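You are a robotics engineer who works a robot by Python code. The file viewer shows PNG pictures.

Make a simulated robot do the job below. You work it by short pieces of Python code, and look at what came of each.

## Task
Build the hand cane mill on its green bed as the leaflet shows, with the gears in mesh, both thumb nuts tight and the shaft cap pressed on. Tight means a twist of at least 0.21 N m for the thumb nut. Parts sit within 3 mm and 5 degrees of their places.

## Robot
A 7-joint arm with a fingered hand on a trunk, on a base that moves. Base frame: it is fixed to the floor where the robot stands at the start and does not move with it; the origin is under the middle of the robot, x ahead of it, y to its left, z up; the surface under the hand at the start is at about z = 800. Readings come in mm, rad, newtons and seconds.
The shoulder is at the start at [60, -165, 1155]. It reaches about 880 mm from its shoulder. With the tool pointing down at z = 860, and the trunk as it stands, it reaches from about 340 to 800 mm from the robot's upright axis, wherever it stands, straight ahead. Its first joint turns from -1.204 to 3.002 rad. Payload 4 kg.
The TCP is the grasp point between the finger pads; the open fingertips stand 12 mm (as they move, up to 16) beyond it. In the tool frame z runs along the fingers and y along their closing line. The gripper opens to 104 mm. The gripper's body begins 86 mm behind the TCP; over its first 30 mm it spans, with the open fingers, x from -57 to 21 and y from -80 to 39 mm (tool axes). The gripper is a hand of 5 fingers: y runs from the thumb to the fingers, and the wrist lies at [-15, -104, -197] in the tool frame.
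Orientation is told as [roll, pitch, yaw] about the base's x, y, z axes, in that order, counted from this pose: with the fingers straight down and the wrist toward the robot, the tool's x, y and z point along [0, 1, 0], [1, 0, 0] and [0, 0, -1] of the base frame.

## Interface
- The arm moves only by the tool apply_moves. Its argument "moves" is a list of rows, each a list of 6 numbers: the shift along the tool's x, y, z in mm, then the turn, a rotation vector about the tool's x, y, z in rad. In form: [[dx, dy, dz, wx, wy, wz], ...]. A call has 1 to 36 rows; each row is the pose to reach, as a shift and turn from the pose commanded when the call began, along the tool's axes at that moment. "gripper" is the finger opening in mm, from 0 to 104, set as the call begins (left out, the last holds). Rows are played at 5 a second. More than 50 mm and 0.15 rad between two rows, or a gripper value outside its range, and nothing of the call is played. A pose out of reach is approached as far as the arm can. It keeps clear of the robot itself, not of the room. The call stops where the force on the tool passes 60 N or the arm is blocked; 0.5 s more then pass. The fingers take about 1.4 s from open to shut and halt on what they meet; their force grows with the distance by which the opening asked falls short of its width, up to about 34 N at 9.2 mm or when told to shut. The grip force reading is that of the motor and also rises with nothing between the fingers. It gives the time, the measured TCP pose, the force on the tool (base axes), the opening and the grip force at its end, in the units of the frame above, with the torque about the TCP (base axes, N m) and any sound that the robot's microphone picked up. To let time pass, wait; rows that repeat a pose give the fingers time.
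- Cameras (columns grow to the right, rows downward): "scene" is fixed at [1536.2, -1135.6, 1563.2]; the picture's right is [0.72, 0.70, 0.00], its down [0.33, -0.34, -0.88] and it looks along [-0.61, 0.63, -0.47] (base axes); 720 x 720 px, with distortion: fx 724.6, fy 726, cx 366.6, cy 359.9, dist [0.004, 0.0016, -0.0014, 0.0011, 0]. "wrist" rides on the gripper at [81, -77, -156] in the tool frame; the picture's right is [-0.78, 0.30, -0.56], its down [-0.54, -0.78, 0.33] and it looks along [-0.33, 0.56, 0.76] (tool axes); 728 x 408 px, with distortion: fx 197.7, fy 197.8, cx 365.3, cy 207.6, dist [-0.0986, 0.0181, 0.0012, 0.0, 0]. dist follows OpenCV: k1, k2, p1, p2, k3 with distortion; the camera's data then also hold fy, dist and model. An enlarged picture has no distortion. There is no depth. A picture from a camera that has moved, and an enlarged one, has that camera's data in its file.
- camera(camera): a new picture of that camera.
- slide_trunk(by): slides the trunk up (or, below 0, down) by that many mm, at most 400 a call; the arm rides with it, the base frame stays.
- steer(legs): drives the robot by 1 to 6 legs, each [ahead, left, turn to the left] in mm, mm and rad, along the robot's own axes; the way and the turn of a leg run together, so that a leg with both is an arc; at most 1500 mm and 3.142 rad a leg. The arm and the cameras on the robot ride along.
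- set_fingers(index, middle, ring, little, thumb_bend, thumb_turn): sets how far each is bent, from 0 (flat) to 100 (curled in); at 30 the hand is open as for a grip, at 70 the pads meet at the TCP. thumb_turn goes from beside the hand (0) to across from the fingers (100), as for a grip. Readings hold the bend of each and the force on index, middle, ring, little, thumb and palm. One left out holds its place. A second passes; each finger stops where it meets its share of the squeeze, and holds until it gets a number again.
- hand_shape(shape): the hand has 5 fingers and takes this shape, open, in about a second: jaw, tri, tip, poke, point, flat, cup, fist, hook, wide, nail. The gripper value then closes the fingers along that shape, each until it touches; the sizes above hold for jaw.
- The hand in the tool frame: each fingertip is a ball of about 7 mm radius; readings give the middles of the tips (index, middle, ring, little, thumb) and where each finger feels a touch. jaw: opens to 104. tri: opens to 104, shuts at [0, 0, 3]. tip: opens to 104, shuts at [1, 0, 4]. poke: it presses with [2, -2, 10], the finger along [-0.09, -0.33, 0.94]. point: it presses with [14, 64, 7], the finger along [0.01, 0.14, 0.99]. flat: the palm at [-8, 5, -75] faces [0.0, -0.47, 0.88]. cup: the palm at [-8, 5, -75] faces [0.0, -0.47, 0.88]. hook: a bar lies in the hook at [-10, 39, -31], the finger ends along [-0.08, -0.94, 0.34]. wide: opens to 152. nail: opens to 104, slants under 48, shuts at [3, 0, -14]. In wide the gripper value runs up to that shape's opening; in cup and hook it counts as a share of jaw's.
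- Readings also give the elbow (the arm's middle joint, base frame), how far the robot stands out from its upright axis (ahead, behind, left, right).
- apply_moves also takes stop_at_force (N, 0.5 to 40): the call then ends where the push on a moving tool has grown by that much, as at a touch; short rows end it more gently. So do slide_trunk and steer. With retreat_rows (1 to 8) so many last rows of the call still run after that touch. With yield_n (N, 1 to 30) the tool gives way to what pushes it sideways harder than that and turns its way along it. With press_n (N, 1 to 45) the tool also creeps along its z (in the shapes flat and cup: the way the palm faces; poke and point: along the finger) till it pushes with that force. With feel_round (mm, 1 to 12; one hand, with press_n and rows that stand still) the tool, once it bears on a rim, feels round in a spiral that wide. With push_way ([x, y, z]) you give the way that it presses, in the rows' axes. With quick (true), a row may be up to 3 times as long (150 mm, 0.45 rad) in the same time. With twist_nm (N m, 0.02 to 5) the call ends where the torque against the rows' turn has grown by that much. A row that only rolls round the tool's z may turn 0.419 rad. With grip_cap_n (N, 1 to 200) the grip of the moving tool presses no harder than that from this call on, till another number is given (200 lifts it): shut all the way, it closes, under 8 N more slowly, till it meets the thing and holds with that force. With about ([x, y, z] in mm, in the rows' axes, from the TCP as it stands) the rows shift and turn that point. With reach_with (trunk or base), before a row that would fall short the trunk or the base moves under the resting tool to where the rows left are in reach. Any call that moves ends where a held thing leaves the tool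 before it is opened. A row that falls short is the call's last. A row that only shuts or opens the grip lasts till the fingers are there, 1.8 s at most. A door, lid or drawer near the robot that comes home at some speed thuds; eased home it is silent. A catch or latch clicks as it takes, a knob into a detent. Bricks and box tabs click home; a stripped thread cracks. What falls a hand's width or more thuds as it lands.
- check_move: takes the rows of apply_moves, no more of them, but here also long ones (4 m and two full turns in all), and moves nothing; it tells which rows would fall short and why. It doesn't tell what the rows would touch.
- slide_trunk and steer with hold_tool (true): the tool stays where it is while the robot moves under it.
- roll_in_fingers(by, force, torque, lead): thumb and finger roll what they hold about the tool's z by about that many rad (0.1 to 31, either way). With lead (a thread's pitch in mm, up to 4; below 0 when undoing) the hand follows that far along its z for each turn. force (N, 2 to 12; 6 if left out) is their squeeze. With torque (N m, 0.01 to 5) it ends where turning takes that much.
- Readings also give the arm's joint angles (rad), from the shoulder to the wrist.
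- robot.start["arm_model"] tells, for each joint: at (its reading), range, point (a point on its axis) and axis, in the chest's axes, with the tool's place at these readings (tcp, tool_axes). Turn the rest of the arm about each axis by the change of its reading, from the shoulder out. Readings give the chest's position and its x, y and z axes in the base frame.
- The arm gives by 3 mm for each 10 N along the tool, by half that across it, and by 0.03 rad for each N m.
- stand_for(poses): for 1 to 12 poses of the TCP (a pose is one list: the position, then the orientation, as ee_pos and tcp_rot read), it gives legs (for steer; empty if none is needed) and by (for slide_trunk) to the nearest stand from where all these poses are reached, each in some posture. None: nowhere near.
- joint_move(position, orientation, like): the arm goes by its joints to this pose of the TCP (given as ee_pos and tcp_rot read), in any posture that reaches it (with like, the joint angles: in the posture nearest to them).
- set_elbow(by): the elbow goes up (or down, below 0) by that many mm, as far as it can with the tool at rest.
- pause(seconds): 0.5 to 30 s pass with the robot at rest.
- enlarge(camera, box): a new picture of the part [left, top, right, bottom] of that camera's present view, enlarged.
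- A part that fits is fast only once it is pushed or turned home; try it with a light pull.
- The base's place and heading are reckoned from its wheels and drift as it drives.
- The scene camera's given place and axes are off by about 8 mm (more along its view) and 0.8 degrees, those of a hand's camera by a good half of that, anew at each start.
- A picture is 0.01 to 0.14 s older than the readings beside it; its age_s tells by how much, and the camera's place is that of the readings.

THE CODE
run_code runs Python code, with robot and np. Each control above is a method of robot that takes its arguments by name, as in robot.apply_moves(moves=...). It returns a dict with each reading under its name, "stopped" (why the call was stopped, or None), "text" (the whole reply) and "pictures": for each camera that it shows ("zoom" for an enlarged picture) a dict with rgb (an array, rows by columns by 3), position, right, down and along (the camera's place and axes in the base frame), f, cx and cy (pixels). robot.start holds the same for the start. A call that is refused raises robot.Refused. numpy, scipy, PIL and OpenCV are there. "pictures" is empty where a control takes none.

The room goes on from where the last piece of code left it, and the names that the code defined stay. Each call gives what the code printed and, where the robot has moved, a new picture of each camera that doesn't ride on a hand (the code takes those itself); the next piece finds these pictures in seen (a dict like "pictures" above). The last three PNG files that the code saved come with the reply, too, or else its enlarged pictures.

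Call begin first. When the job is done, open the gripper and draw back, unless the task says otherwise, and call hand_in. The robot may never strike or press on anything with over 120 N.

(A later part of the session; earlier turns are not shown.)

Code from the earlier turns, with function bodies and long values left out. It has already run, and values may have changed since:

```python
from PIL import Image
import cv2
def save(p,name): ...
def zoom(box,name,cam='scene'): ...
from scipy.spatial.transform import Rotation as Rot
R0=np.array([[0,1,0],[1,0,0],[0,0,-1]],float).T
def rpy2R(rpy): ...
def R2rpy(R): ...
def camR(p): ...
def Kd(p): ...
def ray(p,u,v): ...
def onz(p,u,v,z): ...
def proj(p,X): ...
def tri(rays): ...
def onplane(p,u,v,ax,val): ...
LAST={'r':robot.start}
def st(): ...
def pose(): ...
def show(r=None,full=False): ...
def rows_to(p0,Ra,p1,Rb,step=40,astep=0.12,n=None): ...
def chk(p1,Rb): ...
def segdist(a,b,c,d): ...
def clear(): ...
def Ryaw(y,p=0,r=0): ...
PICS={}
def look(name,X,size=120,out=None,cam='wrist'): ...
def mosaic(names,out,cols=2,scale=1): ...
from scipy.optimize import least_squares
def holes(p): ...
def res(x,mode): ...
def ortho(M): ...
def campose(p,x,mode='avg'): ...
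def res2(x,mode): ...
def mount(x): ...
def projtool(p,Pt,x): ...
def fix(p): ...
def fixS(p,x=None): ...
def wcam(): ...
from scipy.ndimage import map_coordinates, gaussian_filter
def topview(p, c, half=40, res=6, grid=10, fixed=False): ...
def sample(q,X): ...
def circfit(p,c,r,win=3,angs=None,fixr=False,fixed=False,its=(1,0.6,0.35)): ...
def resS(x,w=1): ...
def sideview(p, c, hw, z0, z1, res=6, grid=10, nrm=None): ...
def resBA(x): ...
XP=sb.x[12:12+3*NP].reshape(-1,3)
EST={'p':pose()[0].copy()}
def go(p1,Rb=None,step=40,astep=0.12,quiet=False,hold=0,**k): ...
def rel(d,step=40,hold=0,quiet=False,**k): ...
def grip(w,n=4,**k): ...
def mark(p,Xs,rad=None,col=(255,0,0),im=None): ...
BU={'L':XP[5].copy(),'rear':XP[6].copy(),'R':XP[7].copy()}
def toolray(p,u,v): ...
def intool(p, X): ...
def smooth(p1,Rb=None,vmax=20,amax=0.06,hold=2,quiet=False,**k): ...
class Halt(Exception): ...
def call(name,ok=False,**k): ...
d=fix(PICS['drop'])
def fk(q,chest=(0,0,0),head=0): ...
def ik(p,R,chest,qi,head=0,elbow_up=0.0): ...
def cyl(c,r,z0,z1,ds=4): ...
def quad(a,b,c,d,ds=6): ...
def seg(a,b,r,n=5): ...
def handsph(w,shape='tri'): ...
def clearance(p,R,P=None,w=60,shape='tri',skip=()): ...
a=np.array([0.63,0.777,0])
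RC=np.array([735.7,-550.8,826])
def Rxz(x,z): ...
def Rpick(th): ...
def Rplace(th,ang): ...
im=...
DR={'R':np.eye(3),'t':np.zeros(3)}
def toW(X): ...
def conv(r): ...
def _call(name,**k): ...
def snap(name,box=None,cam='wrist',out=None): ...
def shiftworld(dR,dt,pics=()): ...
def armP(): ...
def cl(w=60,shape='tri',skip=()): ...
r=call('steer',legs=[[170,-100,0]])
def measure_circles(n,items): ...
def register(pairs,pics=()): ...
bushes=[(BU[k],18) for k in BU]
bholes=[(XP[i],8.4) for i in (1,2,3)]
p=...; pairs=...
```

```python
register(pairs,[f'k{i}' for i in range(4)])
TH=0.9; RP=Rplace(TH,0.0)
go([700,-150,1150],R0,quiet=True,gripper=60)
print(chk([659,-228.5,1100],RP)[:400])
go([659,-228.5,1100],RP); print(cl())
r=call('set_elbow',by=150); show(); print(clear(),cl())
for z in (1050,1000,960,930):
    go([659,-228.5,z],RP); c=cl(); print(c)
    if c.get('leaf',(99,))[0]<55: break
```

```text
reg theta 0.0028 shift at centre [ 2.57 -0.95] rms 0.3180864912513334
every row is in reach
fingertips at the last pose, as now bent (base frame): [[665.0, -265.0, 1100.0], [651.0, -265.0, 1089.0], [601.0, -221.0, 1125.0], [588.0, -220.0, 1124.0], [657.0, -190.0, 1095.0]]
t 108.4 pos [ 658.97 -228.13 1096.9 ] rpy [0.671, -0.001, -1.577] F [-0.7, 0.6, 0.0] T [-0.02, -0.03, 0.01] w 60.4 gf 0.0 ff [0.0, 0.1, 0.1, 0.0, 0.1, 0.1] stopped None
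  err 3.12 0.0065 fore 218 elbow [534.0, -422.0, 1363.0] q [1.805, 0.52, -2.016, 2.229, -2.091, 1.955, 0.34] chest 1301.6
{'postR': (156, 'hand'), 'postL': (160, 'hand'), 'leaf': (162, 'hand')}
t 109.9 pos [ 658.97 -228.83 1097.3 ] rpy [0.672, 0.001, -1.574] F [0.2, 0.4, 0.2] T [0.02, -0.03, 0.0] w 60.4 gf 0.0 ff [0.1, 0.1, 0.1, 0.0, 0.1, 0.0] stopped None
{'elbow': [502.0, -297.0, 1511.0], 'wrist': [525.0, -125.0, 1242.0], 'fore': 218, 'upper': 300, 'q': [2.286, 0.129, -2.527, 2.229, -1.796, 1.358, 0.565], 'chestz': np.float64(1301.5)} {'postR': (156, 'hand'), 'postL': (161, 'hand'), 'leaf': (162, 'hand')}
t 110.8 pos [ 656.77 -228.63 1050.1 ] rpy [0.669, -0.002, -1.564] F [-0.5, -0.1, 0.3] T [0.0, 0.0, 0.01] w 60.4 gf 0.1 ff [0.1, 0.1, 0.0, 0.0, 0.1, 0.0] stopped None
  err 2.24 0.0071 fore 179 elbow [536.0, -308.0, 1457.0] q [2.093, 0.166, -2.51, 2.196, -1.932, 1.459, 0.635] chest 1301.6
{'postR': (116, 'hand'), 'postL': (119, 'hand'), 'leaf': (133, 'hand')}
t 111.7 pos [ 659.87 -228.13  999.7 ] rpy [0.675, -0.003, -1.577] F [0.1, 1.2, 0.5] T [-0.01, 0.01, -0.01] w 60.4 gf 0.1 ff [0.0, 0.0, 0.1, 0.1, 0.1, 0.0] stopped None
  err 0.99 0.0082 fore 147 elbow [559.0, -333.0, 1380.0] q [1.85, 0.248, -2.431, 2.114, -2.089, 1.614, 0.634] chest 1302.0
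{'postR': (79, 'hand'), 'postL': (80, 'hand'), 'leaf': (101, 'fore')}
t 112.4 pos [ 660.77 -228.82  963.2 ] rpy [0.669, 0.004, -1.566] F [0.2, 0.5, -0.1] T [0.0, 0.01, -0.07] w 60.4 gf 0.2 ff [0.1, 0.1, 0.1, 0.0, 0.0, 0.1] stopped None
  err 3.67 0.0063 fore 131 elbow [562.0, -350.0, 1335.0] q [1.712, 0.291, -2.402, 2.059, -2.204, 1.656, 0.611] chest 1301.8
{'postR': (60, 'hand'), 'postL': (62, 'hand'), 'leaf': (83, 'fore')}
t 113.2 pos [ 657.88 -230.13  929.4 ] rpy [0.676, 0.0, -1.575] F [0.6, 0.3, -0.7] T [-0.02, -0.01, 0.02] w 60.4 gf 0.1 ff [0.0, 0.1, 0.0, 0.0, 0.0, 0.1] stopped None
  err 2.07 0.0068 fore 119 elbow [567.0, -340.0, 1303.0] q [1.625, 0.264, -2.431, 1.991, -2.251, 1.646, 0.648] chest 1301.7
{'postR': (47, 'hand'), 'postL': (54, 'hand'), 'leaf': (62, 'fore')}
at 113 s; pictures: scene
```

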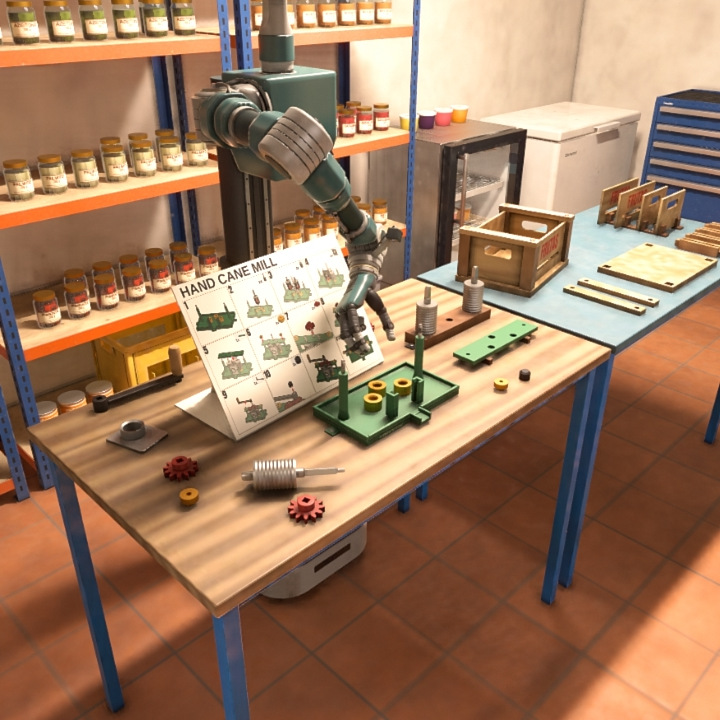

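```python
TH=0.85; RP=Rplace(TH,0.0); RK=Rpick(TH)
go([665,-228.5,1080],RP,quiet=True)
go([735,-400,1080],Ryaw(-0.9),quiet=True); print(cl(),clear())
print(chk([735,-550,1000],RK)[:300])
go([735,-550,1000],RK); print(cl())
look('l1',RC+a*20,300,'a.png')
go([735,-550,920],RK,gripper=72); print(cl())
look('l2',RC+a*20,330,'b.png')
```

```text
{'postR': (138, 'hand'), 'slots': (223, 'hand'), 'leaf': (230, 'upper')} {'elbow': [433.0, -533.0, 1375.0], 'wrist': [660.0, -328.0, 1277.0], 'fore': 295, 'upper': 290, 'q': [1.969, 0.951, -2.154, 1.862, -2.073, 1.417, -1.267], 'chestz': np.float64(1300.8)}
every row is in reach
fingertips at the last pose, as now bent (base frame): [[761.0, -568.0, 992.0], [754.0, -577.0, 1005.0], [741.0, -523.0, 1056.0], [739.0, -524.0, 1069.0], [700.0, -524.0, 999.0]]
t 118.9 pos [ 735.36 -548.42 1000.1 ] rpy [-0.851, 0.004, -0.685] F [0.5, 0.3, -0.2] T [0.01, 0.0, -0.01] w 61.0 gf 0.0 ff [0.0, 0.0, 0.0, 0.1, 0.0, 0.0] stopped None
  err 1.62 0.0057 fore 249 elbow [491.0, -491.0, 1312.0] q [1.656, 0.761, -2.227, 1.358, -2.25, 1.578, -1.969] chest 1302.9
{'postR': (124, 'cam'), 'gearB': (161, 'hand'), 'slots': (175, 'cam')}
t 120.5 pos [ 735.46 -548.62  921.4 ] rpy [-0.852, -0.005, -0.675] F [0.2, -0.2, 0.5] T [0.0, 0.01, -0.01] w 72.8 gf 0.0 ff [0.1, 0.0, 0.1, 0.0, 0.0, 0.0] stopped None
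  err 2.02 0.0081 fore 205 elbow [500.0, -474.0, 1260.0] q [1.477, 0.7, -2.19, 1.218, -2.307, 1.492, -1.911] chest 1295.8
{'postR': (81, 'cam'), 'gearB': (87, 'hand'), 'table': (102, 'hand')}
at 121 s; pictures: scene, a.png, b.png
```

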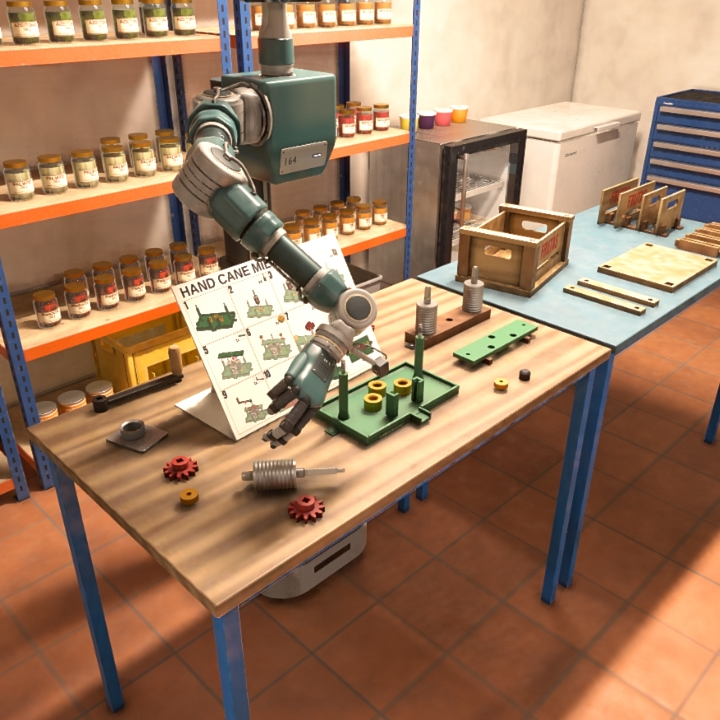

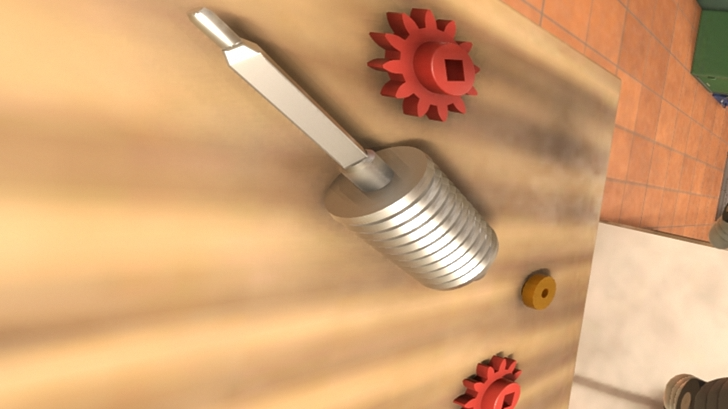

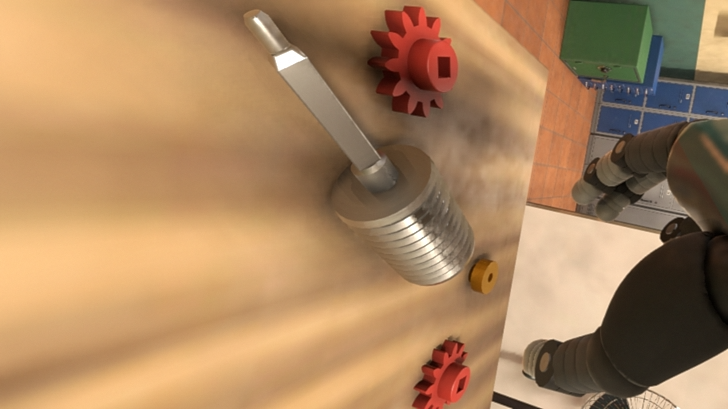

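```python
l1,l2=fix(PICS['l1']),fix(PICS['l2'])
tipX,e=tri([ray(l1,200,14),ray(l2,253,17),ray(d,664,221)]); print(tipX,e)
topX,e=tri([ray(l1,377,182),ray(l2,382,183),ray(d,395,238)]); print(topX,e, np.linalg.norm(tipX-topX),(tipX-topX)/np.linalg.norm(tipX-topX))
print('gearB',tri([ray(l1,455,70),ray(l2,444,66),ray(d,448,388)]))
def ring(c,ax,r,n=60):
    ax=np.array(ax,float)/np.linalg.norm(ax); u=np.cross(ax,[0.3,0.5,0.81]); u/=np.linalg.norm(u); v=np.cross(ax,u); th=np.linspace(0,2*np.pi,n)
    return np.array(c)+r*(np.cos(th)[:,None]*u+np.sin(th)[:,None]*v)
def draw(p,polys,im=None,col=(0,0,255)):
    im=p['rgb'].copy() if im is None else im; q=fix(p)
    for P in polys: cv2.polylines(im,[(proj(q,P)*16).astype(np.int32)],False,col,1,cv2.LINE_AA,4)
    return im
def rollerwire(top,ax,long=True):
    w=[ring(top,ax,24),ring(top-70*ax,ax,24),ring(top-86*ax,ax,8),ring(top-90*ax,ax,5.5),ring(top+14*ax,ax,8)]
    w.append(ring(top+82*ax,ax,2.7) if long else ring(top+43*ax,ax,3.3))
    return w
a=(tipX-topX); a[2]=0; a/=np.linalg.norm(a)
mosaic([draw(PICS[n],rollerwire(topX,a)) for n in ('l1','l2')],'a.png',cols=1)
Image.fromarray(draw(PICS['drop'],rollerwire(topX,a))).save('b.png')
```

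```text
[ 810.03 -461.22  827.22] [1.2488183634913683, 0.9290897941040015, 0.557039699234839]
[ 758.94 -524.18  826.85] [0.7531818951229357, 0.4949298068145643, 0.46556200692807315] 81.08494691439681 [0.63 0.78 0.  ]
gearB (array([ 824.47, -558.17,  826.08]), [0.4963160256045464, 1.2011906469142297, 0.8277443420771574])
at 121 s; pictures: a.png, b.png
```

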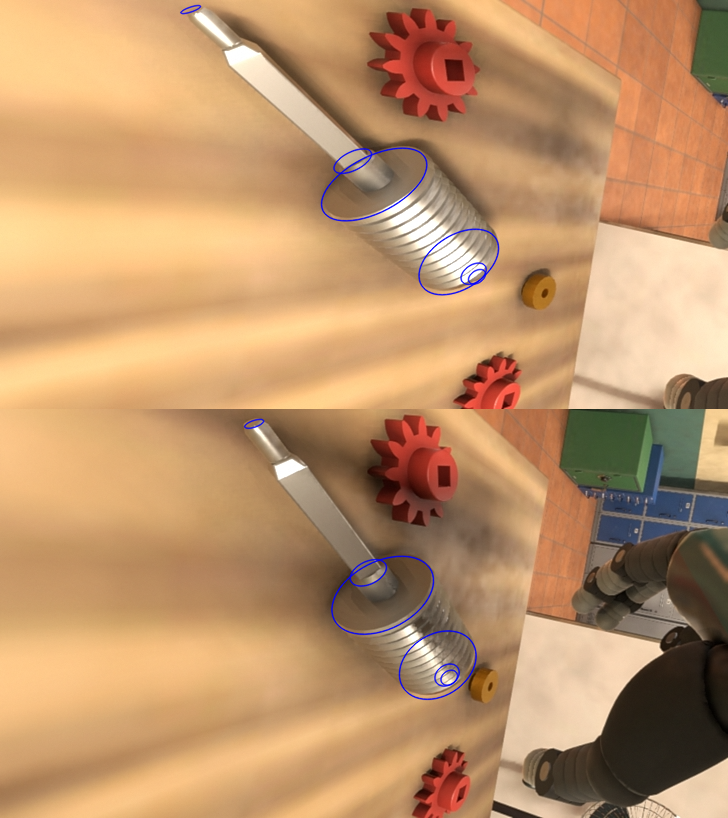

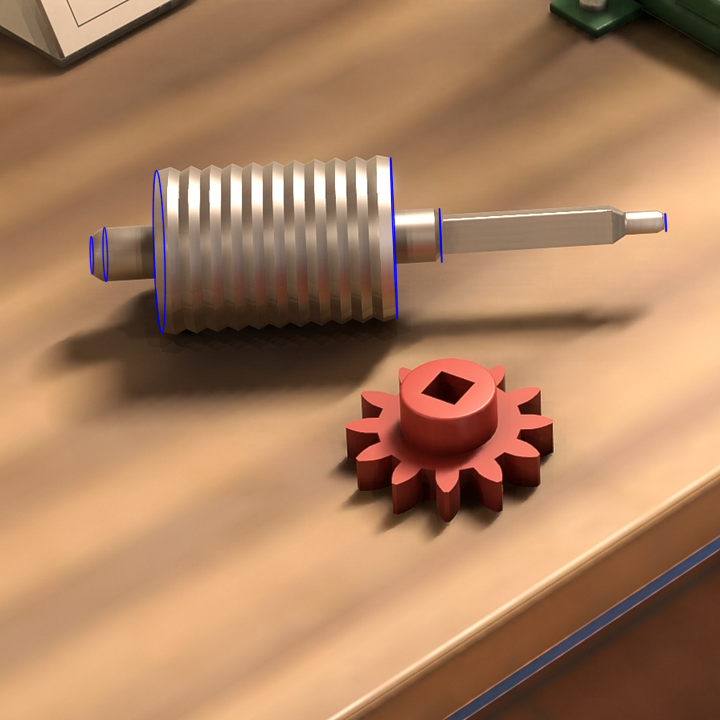

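```python
RK=Rpick(TH); G=topX-30*a; G[2]=825.8
PK=G-RK@np.array([0,0,3.5]); print(PK)
go(PK+[0,0,45],RK,gripper=70); print(cl(70))
go(PK+[0,0,15],RK,step=10,stop_at_force=3); print(cl(70))
look('l3',G,260,'a.png'); look('l3s',pose()[0]+[30,40,30],190,'b.png',cam='scene')
```

```text
[ 741.7  -545.43  828.11]
t 121.4 pos [ 742.44 -544.1   873.7 ] rpy [-0.846, 0.001, -0.686] F [-0.2, 0.2, 0.1] T [0.01, -0.01, -0.01] w 71.6 gf 0.1 ff [0.1, 0.0, 0.0, 0.0, 0.0, 0.1] stopped None
  err 1.64 0.0062 fore 185 elbow [514.0, -448.0, 1224.0] q [1.36, 0.613, -2.18, 1.051, -2.295, 1.414, -1.892] chest 1295.8
{'gearB': (42, 'hand'), 'table': (54, 'hand'), 'postR': (66, 'fore')}
t 123.0 pos [ 740.55 -544.6   844.6 ] rpy [-0.852, 0.002, -0.68] F [0.0, 0.3, -0.2] T [-0.01, 0.04, 0.02] w 71.6 gf 0.0 ff [0.0, 0.0, 0.0, 0.0, 0.1, 0.0] stopped None
  err 2.06 0.0032 fore 170 elbow [516.0, -433.0, 1203.0] q [1.288, 0.564, -2.182, 0.949, -2.297, 1.363, -1.892] chest 1295.8
{'gearB': (17, 'hand'), 'table': (25, 'hand'), 'postR': (45, 'fore')}
at 123 s; pictures: scene, a.png, b.png
```

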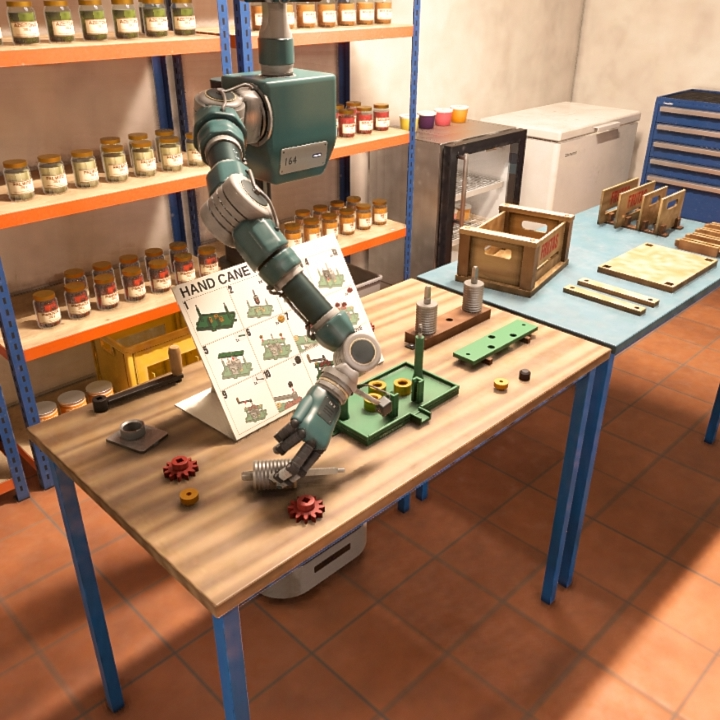

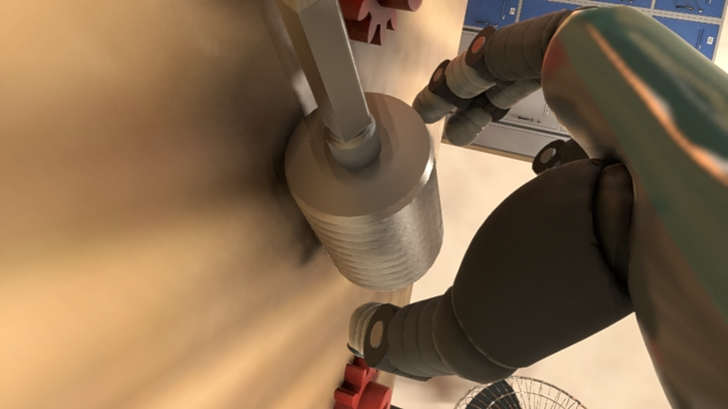

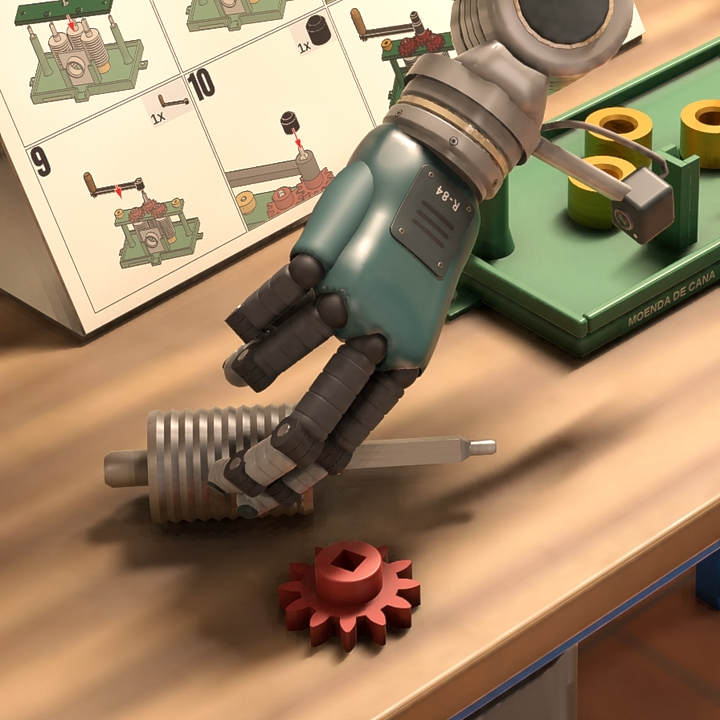

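```python
grip(64,n=2)
go(PK,RK,step=5,stop_at_force=3,hold=1); print(cl(64))
r=grip(38,n=8)
look('l4',G,260,'a.png')
r=rel([0,0,11],step=2,hold=4); print(r['fingertips'])
look('l5',G+[0,0,8],260,'b.png'); look('l5s',pose()[0]+[10,10,10],130,'c.png',cam='scene')
```

```text
t 123.9 pos [ 740.54 -544.4   844.3 ] rpy [-0.85, 0.003, -0.678] F [0.3, -0.9, -0.4] T [-0.02, 0.03, 0.0] w 64.5 gf 0.1 ff [0.0, 0.0, 0.0, 0.0, 0.0, 0.1] stopped None
  tips [[9.3, 39.1, 4.2], [-9.7, 37.5, 3.7], [-25.9, -6.4, -54.4], [-36.6, -8.4, -62.1], [0.0, -38.7, 2.5]]
t 125.3 pos [ 742.35 -544.9   827.9 ] rpy [-0.85, 0.003, -0.678] F [0.3, 0.3, 0.4] T [-0.02, -0.02, -0.02] w 64.6 gf 0.1 ff [0.1, 0.0, 0.0, 0.0, 0.0, 0.1] stopped None
  err 0.87 0.0046 fore 161 elbow [517.0, -421.0, 1190.0] q [1.244, 0.531, -2.178, 0.871, -2.292, 1.326, -1.899] chest 1295.8
{'gearB': (6, 'hand'), 'table': (8, 'hand'), 'bed': (35, 'cam')}
t 127.7 pos [ 742.25 -545.1   827.8 ] rpy [-0.852, -0.005, -0.686] F [0.4, -0.9, -0.2] T [-0.01, -0.01, 0.04] w 41.0 gf 12.5 ff [6.5, 6.4, 0.0, 0.1, 12.4, 0.0] stopped None
  tips [[8.5, 26.3, 4.0], [-8.7, 27.5, 4.8], [-25.4, -4.2, -64.7], [-37.3, -6.0, -70.1], [-0.1, -31.0, 3.3]]
t 130.2 pos [ 743.65 -546.79  838.  ] rpy [-0.852, -0.005, -0.686] F [1.1, 0.0, 1.3] T [0.02, 0.02, 0.03] w 41.1 gf 6.7 ff [3.1, 0.1, 0.0, 0.0, 2.7, 0.1] stopped None
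[[8.7, 27.9, 4.6], [-9.1, 23.8, 2.8], [-25.4, -5.9, -60.9], [-37.0, -6.4, -67.0], [-1.0, -28.7, 2.4]]
at 130 s; pictures: scene, a.png, b.png, c.png
```

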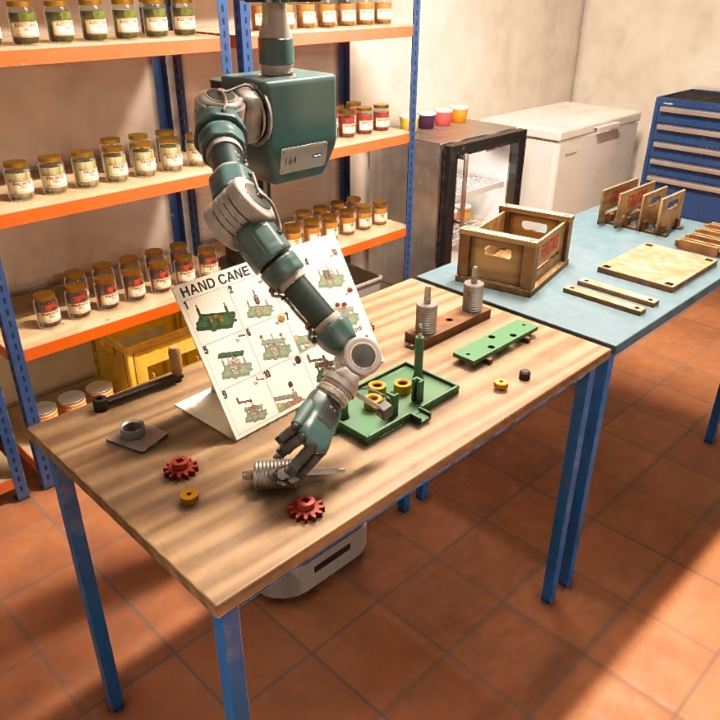

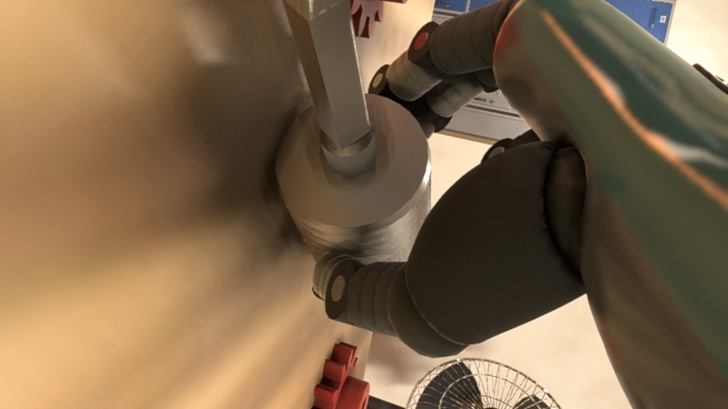

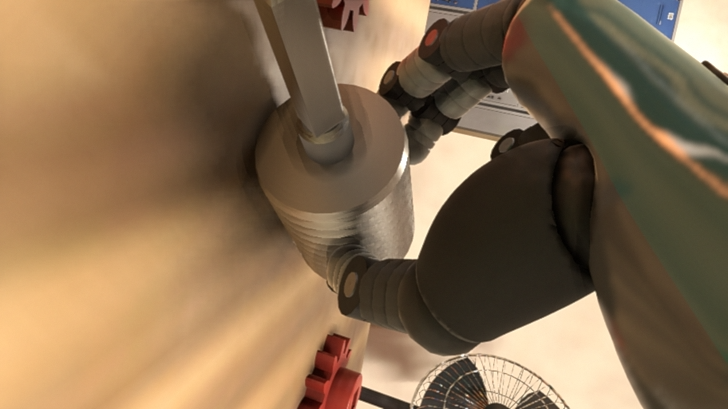

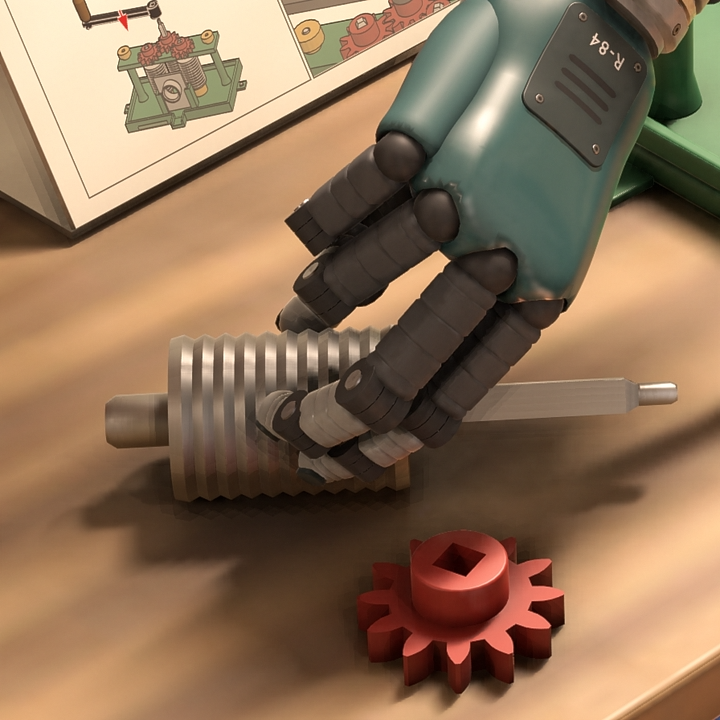

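```python
grip(62,n=3)
s_=fix(look('l6s',G,130,cam='scene'))
go(PK+[0,0,-2.5],RK,step=5,stop_at_force=3,hold=1)
r=grip(0,n=9)
for i in range(5):
    r=rel([0,0,2],step=2,hold=3); print('   ',r['fingertips'][0],r['fingertips'][1],r['fingertips'][4])
look('l5',G+[0,0,8],260,'b.png'); look('l5s',G,130,'c.png',cam='scene')
```

```text
t 131.9 pos [ 743.35 -546.7   837.8 ] rpy [-0.852, -0.005, -0.686] F [0.6, 1.0, -0.5] T [-0.05, -0.02, -0.01] w 60.4 gf 0.1 ff [0.0, 0.1, 0.1, 0.0, 0.1, 0.0] stopped None
  tips [[9.1, 37.9, 4.1], [-9.5, 38.5, 2.8], [-24.0, -7.2, -55.6], [-35.7, -7.7, -61.7], [-0.6, -38.9, 3.0]]
t 132.9 pos [ 741.55 -544.8   826.7 ] rpy [-0.856, -0.003, -0.68] F [-0.1, -0.2, 0.1] T [-0.05, 0.02, 0.01] w 60.4 gf 0.1 ff [0.0, 0.1, 0.0, 0.1, 0.0, 0.1] stopped None
  err 1.27 0.0069 fore 158 elbow [515.0, -425.0, 1186.0] q [1.243, 0.529, -2.182, 0.878, -2.297, 1.332, -1.887] chest 1295.8
t 135.7 pos [ 741.25 -545.1   826.4 ] rpy [-0.848, 0.001, -0.683] F [-1.7, 0.0, 3.0] T [-0.05, 0.03, -0.11] w 36.4 gf 34.8 ff [15.6, 16.9, 0.0, 0.1, 33.7, 0.1] stopped None
  tips [[10.5, 28.7, 4.7], [-9.0, 28.8, 3.1], [-24.6, -4.3, -65.4], [-36.6, -5.8, -71.3], [-0.3, -28.6, 3.3]]
t 136.7 pos [ 740.75 -545.5   827.1 ] rpy [-0.849, 0.003, -0.683] F [-2.9, 0.7, -2.6] T [-0.06, 0.05, -0.04] w 35.9 gf 34.1 ff [16.0, 15.9, 0.1, 0.1, 33.3, 0.1] stopped None
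    [10.5, 28.7, 4.7] [-9.2, 28.5, 2.3] [1.5, -27.3, 3.8]
t 137.5 pos [ 742.14 -544.4   826.1 ] rpy [-0.847, 0.003, -0.679] F [0.2, 0.2, -8.4] T [-0.04, 0.04, -0.01] w 36.0 gf 34.3 ff [17.2, 15.2, 0.1, 0.1, 32.3, 0.0] stopped None
    [10.5, 28.7, 4.7] [-8.1, 28.1, 2.8] [1.5, -27.3, 3.8]
t 138.4 pos [ 741.95 -546.    828.4 ] rpy [-0.847, 0.004, -0.681] F [0.1, 0.9, -8.2] T [-0.04, 0.02, 0.01] w 35.9 gf 33.6 ff [17.5, 14.8, 0.1, 0.0, 32.2, 0.1] stopped None
    [10.9, 27.8, 4.0] [-8.1, 28.1, 2.8] [2.2, -27.8, 2.7]
t 139.3 pos [ 741.65 -547.6   830.2 ] rpy [-0.844, 0.003, -0.681] F [0.8, 0.5, -10.3] T [0.05, -0.01, -0.01] w 36.0 gf 34.0 ff [18.3, 15.5, 0.0, 0.1, 32.3, 0.1] stopped None
    [8.9, 27.8, 5.0] [-8.7, 27.8, 3.4] [2.7, -28.2, 2.9]
t 140.2 pos [ 742.55 -547.1   832.4 ] rpy [-0.844, 0.003, -0.681] F [0.3, 0.3, -10.6] T [0.04, -0.03, 0.01] w 35.6 gf 33.9 ff [17.7, 16.8, 0.0, 0.0, 32.4, 0.1] stopped None
    [8.9, 27.8, 5.0] [-8.7, 27.8, 3.4] [0.8, -28.1, 3.3]
at 140 s; pictures: scene, b.png, c.png
```

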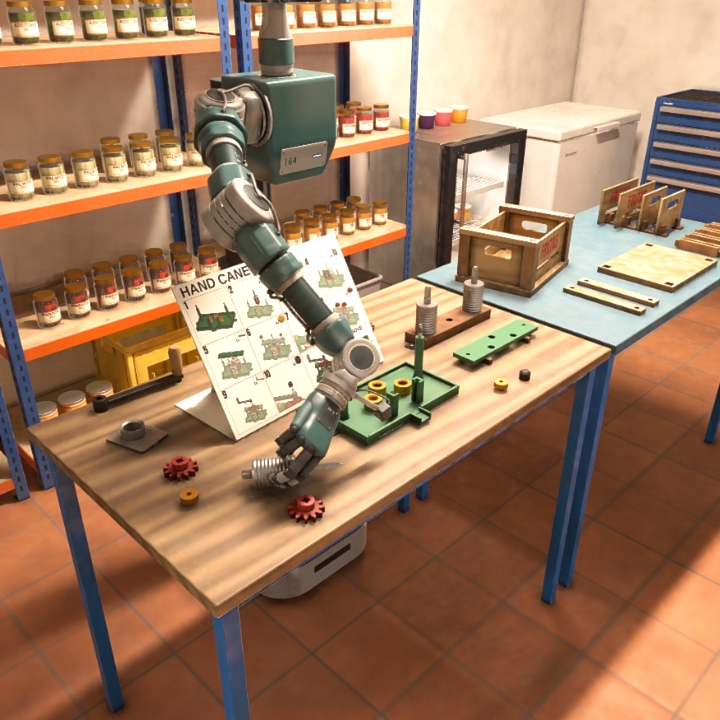

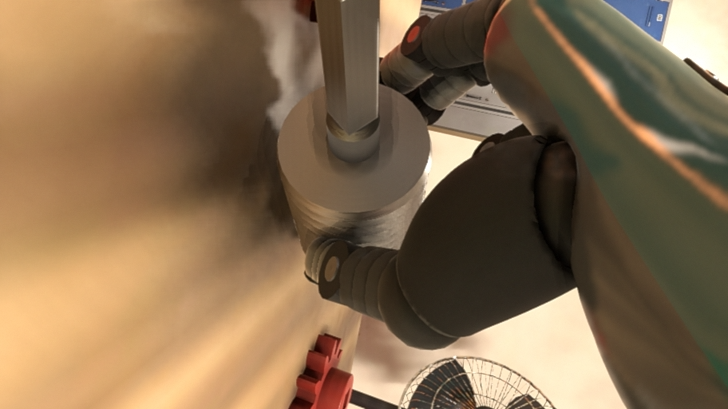

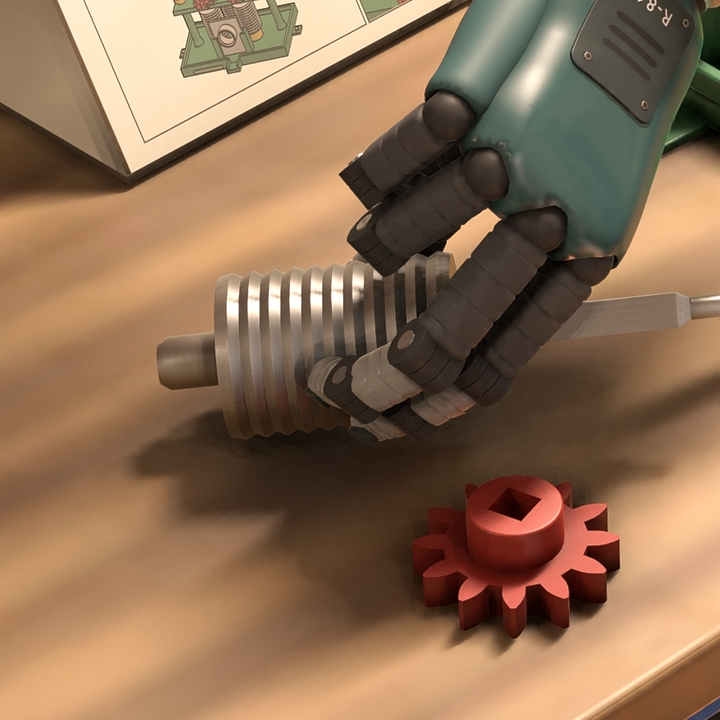

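```python
HB=[240,150,500,296]
def hand_pic(n,out=None): return snap(n,HB,out=out)
r=rel([0,0,8],step=2,hold=2)
hand_pic('m0')
call('pause',seconds=6); show(); print(st()['fingertips']); hand_pic('m1')
_,Ra=pose(); rows=[list(Ra.T@np.array([-0.63*5*np.sin(t),-0.78*5*np.sin(t),3*(1-np.cos(2*t))/2]))+[0,0,0] for t in np.linspace(0,4*np.pi,17)[1:]]
call('apply_moves',moves=rows+[[0]*6]*2); show(); print(st()['fingertips']); hand_pic('m2')
def diffim(a_,b_): 
    A=cv2.cvtColor(PICS[a_]['rgb'],cv2.COLOR_RGB2GRAY);B=cv2.cvtColor(PICS[b_]['rgb'],cv2.COLOR_RGB2GRAY); return np.dstack([A,B,B])
mosaic([diffim('m0','m1'),diffim('m1','m2')],'a.png',cols=1)
```

```text
t 141.6 pos [ 743.05 -545.6   842.8 ] rpy [-0.844, 0.003, -0.681] F [1.2, -0.1, -9.7] T [0.05, 0.01, -0.01] w 34.5 gf 33.5 ff [17.2, 16.6, 0.0, 0.0, 32.7, 0.0] stopped None
t 147.6 pos [ 743.05 -545.6   842.7 ] rpy [-0.844, 0.003, -0.681] F [-1.1, -0.1, -10.4] T [0.05, -0.01, -0.01] w 34.2 gf 34.2 ff [18.4, 18.1, 0.0, 0.0, 33.3, 0.0] stopped None
[[9.5, 28.6, 4.6], [-7.9, 27.6, 5.1], [-24.6, -4.3, -65.4], [-36.6, -5.8, -71.3], [0.1, -27.1, 2.5]]
t 151.4 pos [ 742.35 -545.5   843.8 ] rpy [-0.844, 0.003, -0.681] F [0.0, 0.1, -10.7] T [0.05, -0.01, 0.0] w 34.2 gf 33.5 ff [18.6, 17.7, 0.0, 0.0, 33.5, 0.0] stopped None
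[[9.5, 28.6, 4.6], [-7.9, 27.6, 5.1], [-24.6, -4.3, -65.4], [-36.6, -5.8, -71.3], [0.1, -27.1, 2.5]]
at 151 s; pictures: scene, a.png
```

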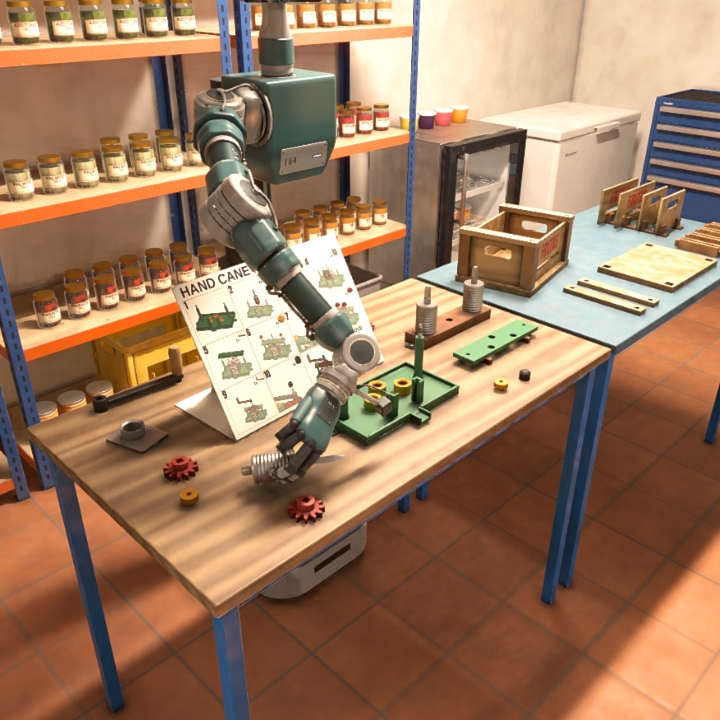

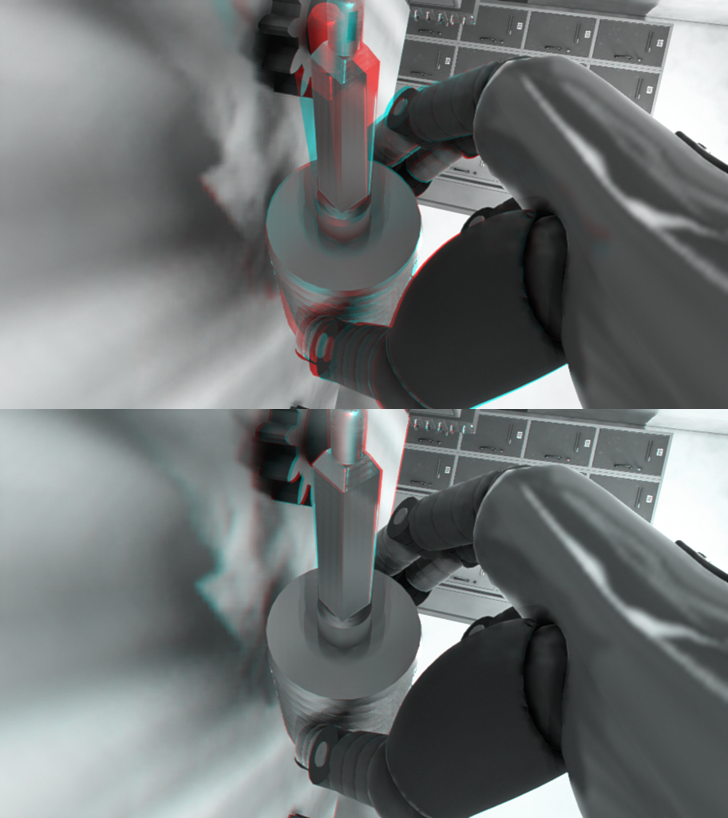

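```python
def edgefit(pics,model,x0,wins=(4,2.5,1.5),prior=None,verbose=True):
    # model(x)-> list of (P Nx3 polyline, {pic name: mask fn or None}); pics: names
    x=np.array(x0,float); Q={n:fix(PICS[n]) for n in pics}
    for win in wins:
        data=[]
        for n in pics:
            q=Q[n]; im=gaussian_filter(q['rgb'].astype(float),(0.8,0.8,0)); Hh,Ww=im.shape[:2]
            for k,(P,vis) in enumerate(model(x,q)):
                uv=proj(q,P); t=np.gradient(uv,axis=0); t/=np.linalg.norm(t,axis=1)[:,None]+1e-9; nr=np.c_[-t[:,1],t[:,0]]
                sc=q['f']/((P-q['position'])@q['along']); o=np.linspace(-win,win,41)
                pts=uv[:,None]+nr[:,None]*(o[None]*sc[:,None])[...,None]
                I=np.stack([map_coordinates(im[...,c],[pts[...,1],pts[...,0]],order=1,mode='nearest') for c in range(3)],-1)
                Gd=np.linalg.norm(np.gradient(I,axis=1),axis=2)/((o[1]-o[0])*sc[:,None]); j=(Gd*np.exp(-0.5*(o/win)**2)).argmax(1); g=Gd[np.arange(len(j)),j]
                ok=vis&(g>2.5)&(j>0)&(j<40)&(uv[:,0]>3)&(uv[:,0]<Ww-3)&(uv[:,1]>3)&(uv[:,1]<Hh-3)
                data.append((n,k,ok,pts[np.arange(len(j)),j][ok],nr[ok],sc[ok]))
        def f(x):
            M={n:model(x,Q[n]) for n in pics}; out=[]
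            for n,k,ok,tp,nr,sc in data:
                if ok.any(): out.append(np.sum((proj(Q[n],M[n][k][0][ok])-tp)*nr,1)/sc)
            if prior is not None: out.append((x-x0)/np.array(prior)*0.1)
            return np.concatenate(out)
        s=least_squares(f,x,loss='cauchy',f_scale=0.25); x=s.x
    if verbose: print('fit',x,'n',len(s.fun),'inl',round(np.mean(np.abs(s.fun)<0.4),2))
    return x
def drawm(n,model,x,col=(0,0,255)):
    p=PICS[n]; q=fix(p); im=p['rgb'].copy()
    for P,vis in model(x,q):
        for u,v in proj(q,P)[vis]: cv2.circle(im,(int(u*16),int(v*16)),14,col,-1,cv2.LINE_AA,4)
    return im
def sil(c0,c1,r,q,n=12):
    ax=(c1-c0)/np.linalg.norm(c1-c0); v=q['position']-(c0+c1)/2; vp=v-(v@ax)*ax; D=np.linalg.norm(vp); vp/=D; e=np.cross(ax,vp); t=np.linspace(0,1,n)[:,None]
    ca=r/D; sa=np.sqrt(1-ca*ca)
    return [(c0+(c1-c0)*t+r*(s_*sa*e+ca*vp),np.ones(n,bool)) for s_ in (1,-1)]
def ringv(c,ax,r,q,n=40):
    # rim of an end face whose outward normal is ax
    P=ring(c,ax,r,n); v=q['position']-P
    return P,((v@ax>0)|(np.sum(v*(P-c),1)>0))
def rollermodel(ax0,long=True):
    u=np.cross(ax0,[0.3,0.5,0.81]); u/=np.linalg.norm(u); v=np.cross(ax0,u)
    def axis(x): ax=ax0+u*x[3]/100+v*x[4]/100; return ax/np.linalg.norm(ax)
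    def m(x,q):
        ax=axis(x); top=x[:3]
        M=[ringv(top,ax,24,q,60),ringv(top-70*ax,-ax,24,q,60)]+sil(top+3*ax,top+12*ax,8,q,6)
        if long: M+=sil(top+72*ax,top+80*ax,3.5,q,8)+[ringv(top+82*ax,ax,2.6,q,12)]
        if q['cam']=='scene': M+=sil(top-80*ax,top-86*ax,8,q,8)+[ringv(top-90*ax,-ax,5.5,q,16)]
        else: M+=sil(top-5*ax,top-66*ax,24.8,q,14)
        return M
    m.axis=axis
    return m
snap('m3',[225,130,505,287],out='a.png'); look('m3s',pose()[0]+a*25,130,'b.png',cam='scene')
def path_report(p1,R1,n=8,w=50):
    p0,Ra=pose(); q=np.array(st()['joint angles']); ch=st()['chest position']; wv=Rot.from_matrix(Ra.T@R1).as_rotvec()
    for i in range(1,n+1):
        p=p0+(np.array(p1)-p0)*i/n; R=Ra@Rot.from_rotvec(wv*i/n).as_matrix(); q,e,P=ik(p,R,ch,q); print(i,round(e,1),q,clearance(p,R,P,w))
path_report([765,-490,890],Rplace(TH+0.17,0))
```

```text
1 0.0 [ 1.31  0.62 -2.14  1.04 -2.3   1.35 -1.71] {'gearB': (27, 'hand'), 'table': (33, 'hand'), 'postR': (55, 'fore')}
2 0.0 [ 1.33  0.69 -2.09  1.13 -2.33  1.34 -1.53] {'gearB': (33, 'hand'), 'table': (38, 'hand'), 'postR': (64, 'fore')}
3 0.0 [ 1.34  0.75 -2.05  1.22 -2.36  1.33 -1.34] {'gearB': (40, 'hand'), 'table': (43, 'hand'), 'postR': (71, 'fore')}
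4 0.0 [ 1.34  0.81 -2.01  1.31 -2.4   1.32 -1.15] {'gearB': (45, 'hand'), 'table': (48, 'hand'), 'postR': (76, 'fore')}
5 0.0 [ 1.33  0.87 -1.97  1.39 -2.45  1.3  -0.95] {'gearB': (52, 'hand'), 'table': (54, 'hand'), 'postR': (80, 'fore')}
6 0.0 [ 1.31  0.92 -1.93  1.46 -2.51  1.28 -0.74] {'gearB': (58, 'hand'), 'table': (61, 'hand'), 'postR': (80, 'hand')}
7 0.0 [ 1.27  0.95 -1.89  1.53 -2.58  1.26 -0.52] {'gearB': (64, 'hand'), 'table': (68, 'hand'), 'postR': (77, 'hand')}
8 0.0 [ 1.23  0.98 -1.86  1.58 -2.67  1.26 -0.3 ] {'gearB': (71, 'hand'), 'table': (71, 'hand'), 'postR': (72, 'hand')}
at 151 s; pictures: a.png, b.png
```

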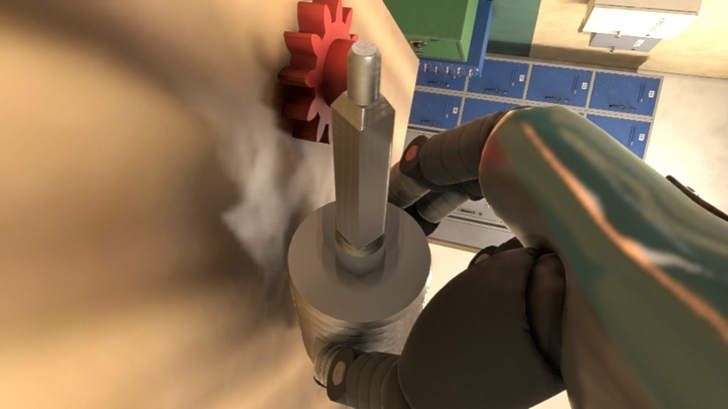

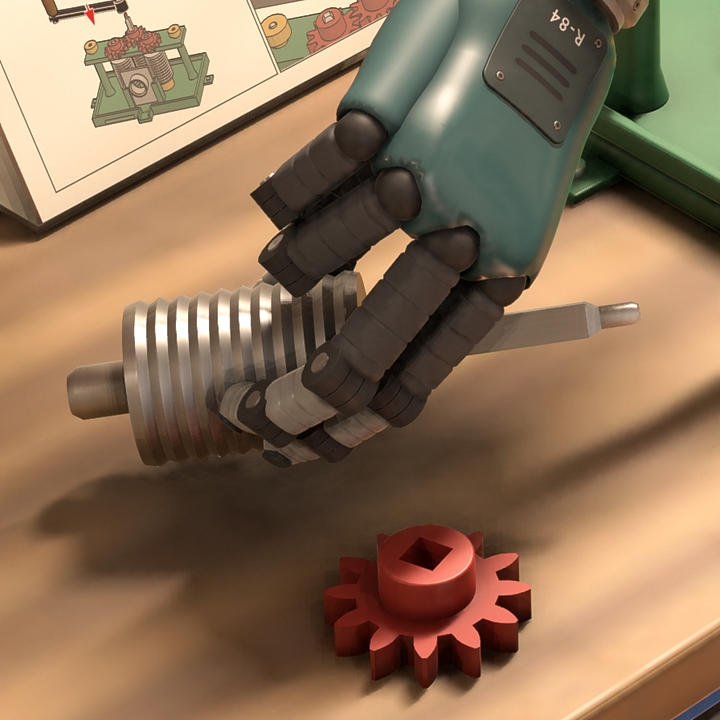

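```python
w_,s_=fix(PICS['m3']),fix(PICS['m3s'])
tipX,e=tri([ray(w_,364,48),ray(s_,638,312)]); print(tipX,e)
topX,e2=tri([ray(w_,359,261),ray(s_,372,353)]); print(topX,e2)
ax=(tipX-topX)/np.linalg.norm(tipX-topX); m=rollermodel(ax)
x=edgefit(['m3','m3s'],m,np.r_[tipX-82*ax,0,0]); ax=m.axis(x)
mosaic([drawm('m3',m,x),drawm('m3s',m,x)],'a.png')
pp,RR=pose(); HT=RR.T@(x[:3]-pp); HA=RR.T@ax; print('in hand top',HT,'axis',HA,'theta',np.arctan2(-HA[2],HA[0]),'centre',HT-35*HA)
```

```text
[ 811.07 -461.43  854.65] [1.298105884895218, 1.2981058848953795]
[ 758.91 -523.07  844.89] [0.013897123133004704, 0.013897123133114085]
fit [ 758.53 -523.68  845.41   -2.32    0.63] n 243 inl 0.52
in hand top [ 16.83  -1.17 -21.35] axis [ 0.58 -0.   -0.82] theta 0.955132473310049 centre [-3.38 -1.11  7.22]
at 151 s; pictures: a.png
```

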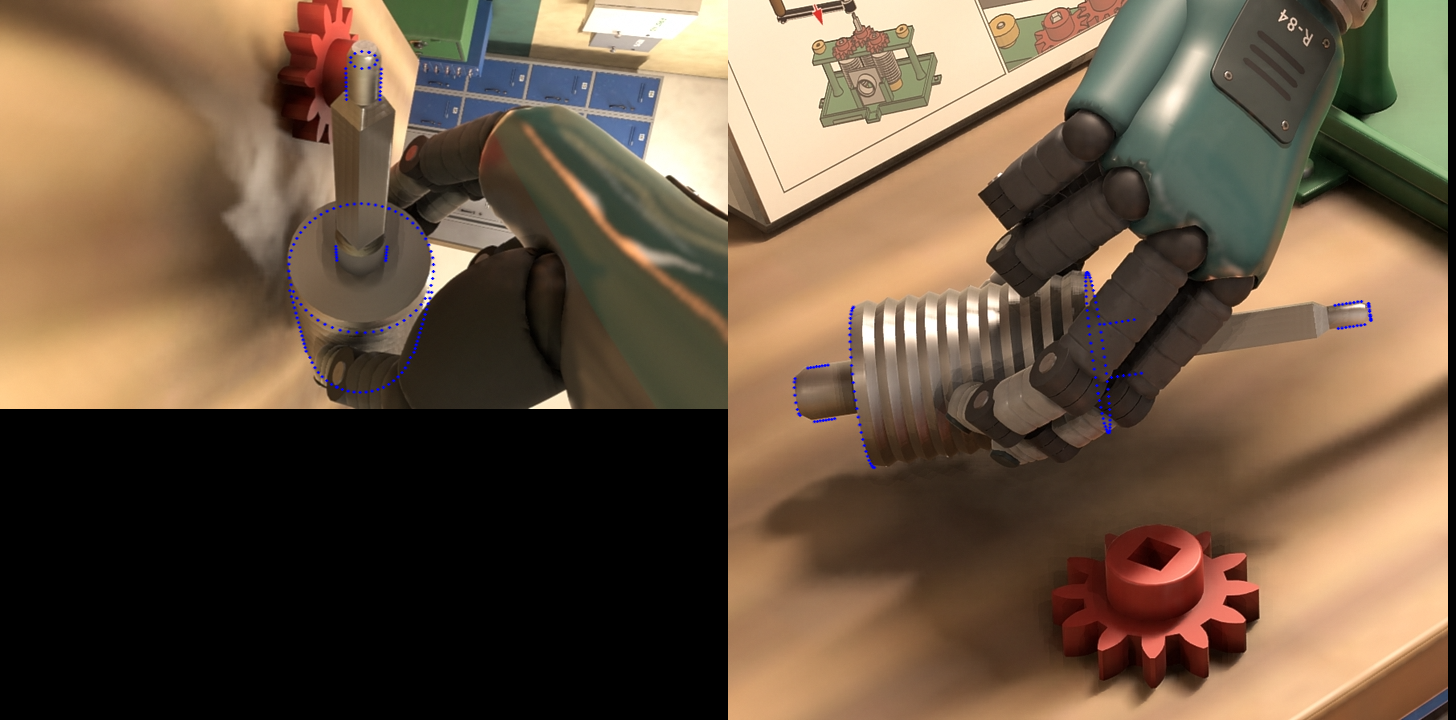

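```python
RP=Rplace(0.955,0)
p0,Ra=pose(); wv=Rot.from_matrix(Ra.T@RP).as_rotvec()
smooth([750,-535,868],Ra,vmax=6)
smooth([758,-510,880],Ra@Rot.from_rotvec(wv/2).as_matrix(),amax=0.045); print(st()['fingertips'],cl(50))
snap('m4',[225,130,505,287])
smooth([765,-490,885],RP,amax=0.045); print(st()['fingertips'],cl(50))
snap('m5',[225,130,505,287]); look('m5s',pose()[0]+[0,0,25],150,'b.png',cam='scene')
mosaic([diffim('m3','m4'),diffim('m4','m5')],'a.png',cols=1)
```

```text
t 153.5 pos [ 750.52 -534.48  868.6 ] rpy [-0.844, 0.003, -0.681] F [0.0, 0.0, -10.5] T [0.03, -0.02, 0.02] w 34.2 gf 34.1 ff [19.0, 15.8, 0.1, 0.0, 32.7, 0.0] stopped None
  err 0.95 0.0 fore 186 elbow [518.0, -440.0, 1221.0] q [1.347, 0.578, -2.176, 1.016, -2.285, 1.414, -1.901] chest 1295.3
t 160.0 pos [ 756.65 -509.06  880.7 ] rpy [-0.121, -0.176, -1.124] F [1.3, -0.5, -9.8] T [0.01, 0.02, -0.02] w 33.9 gf 34.1 ff [16.9, 15.1, 0.0, 0.0, 32.3, 0.1] stopped None
  err 1.79 0.0082 fore 172 elbow [469.0, -507.0, 1240.0] q [1.377, 0.838, -2.012, 1.377, -2.419, 1.347, -1.117] chest 1295.9
[[9.8, 28.4, 3.8], [-7.9, 27.6, 5.1], [-24.6, -4.3, -65.4], [-36.6, -5.8, -71.3], [1.4, -28.5, 3.2]] {'gearB': (57, 'hand'), 'table': (61, 'hand'), 'postR': (83, 'hand')}
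t 166.5 pos [ 763.59 -489.74  885.5 ] rpy [0.617, -0.001, -1.57] F [-0.6, -0.1, -9.0] T [0.01, 0.01, -0.03] w 33.9 gf 33.9 ff [17.1, 17.7, 0.1, 0.1, 32.4, 0.1] stopped None
  err 1.52 0.0017 fore 120 elbow [420.0, -541.0, 1218.0] q [1.206, 0.995, -1.857, 1.602, -2.756, 1.251, -0.209] chest 1295.9
[[8.5, 28.6, 3.8], [-7.9, 27.6, 5.1], [-24.6, -4.3, -65.4], [-36.6, -5.8, -71.3], [-0.5, -27.7, 2.9]] {'postR': (65, 'hand'), 'table': (67, 'hand'), 'gearB': (68, 'hand')}
at 167 s; pictures: scene, b.png, a.png
```

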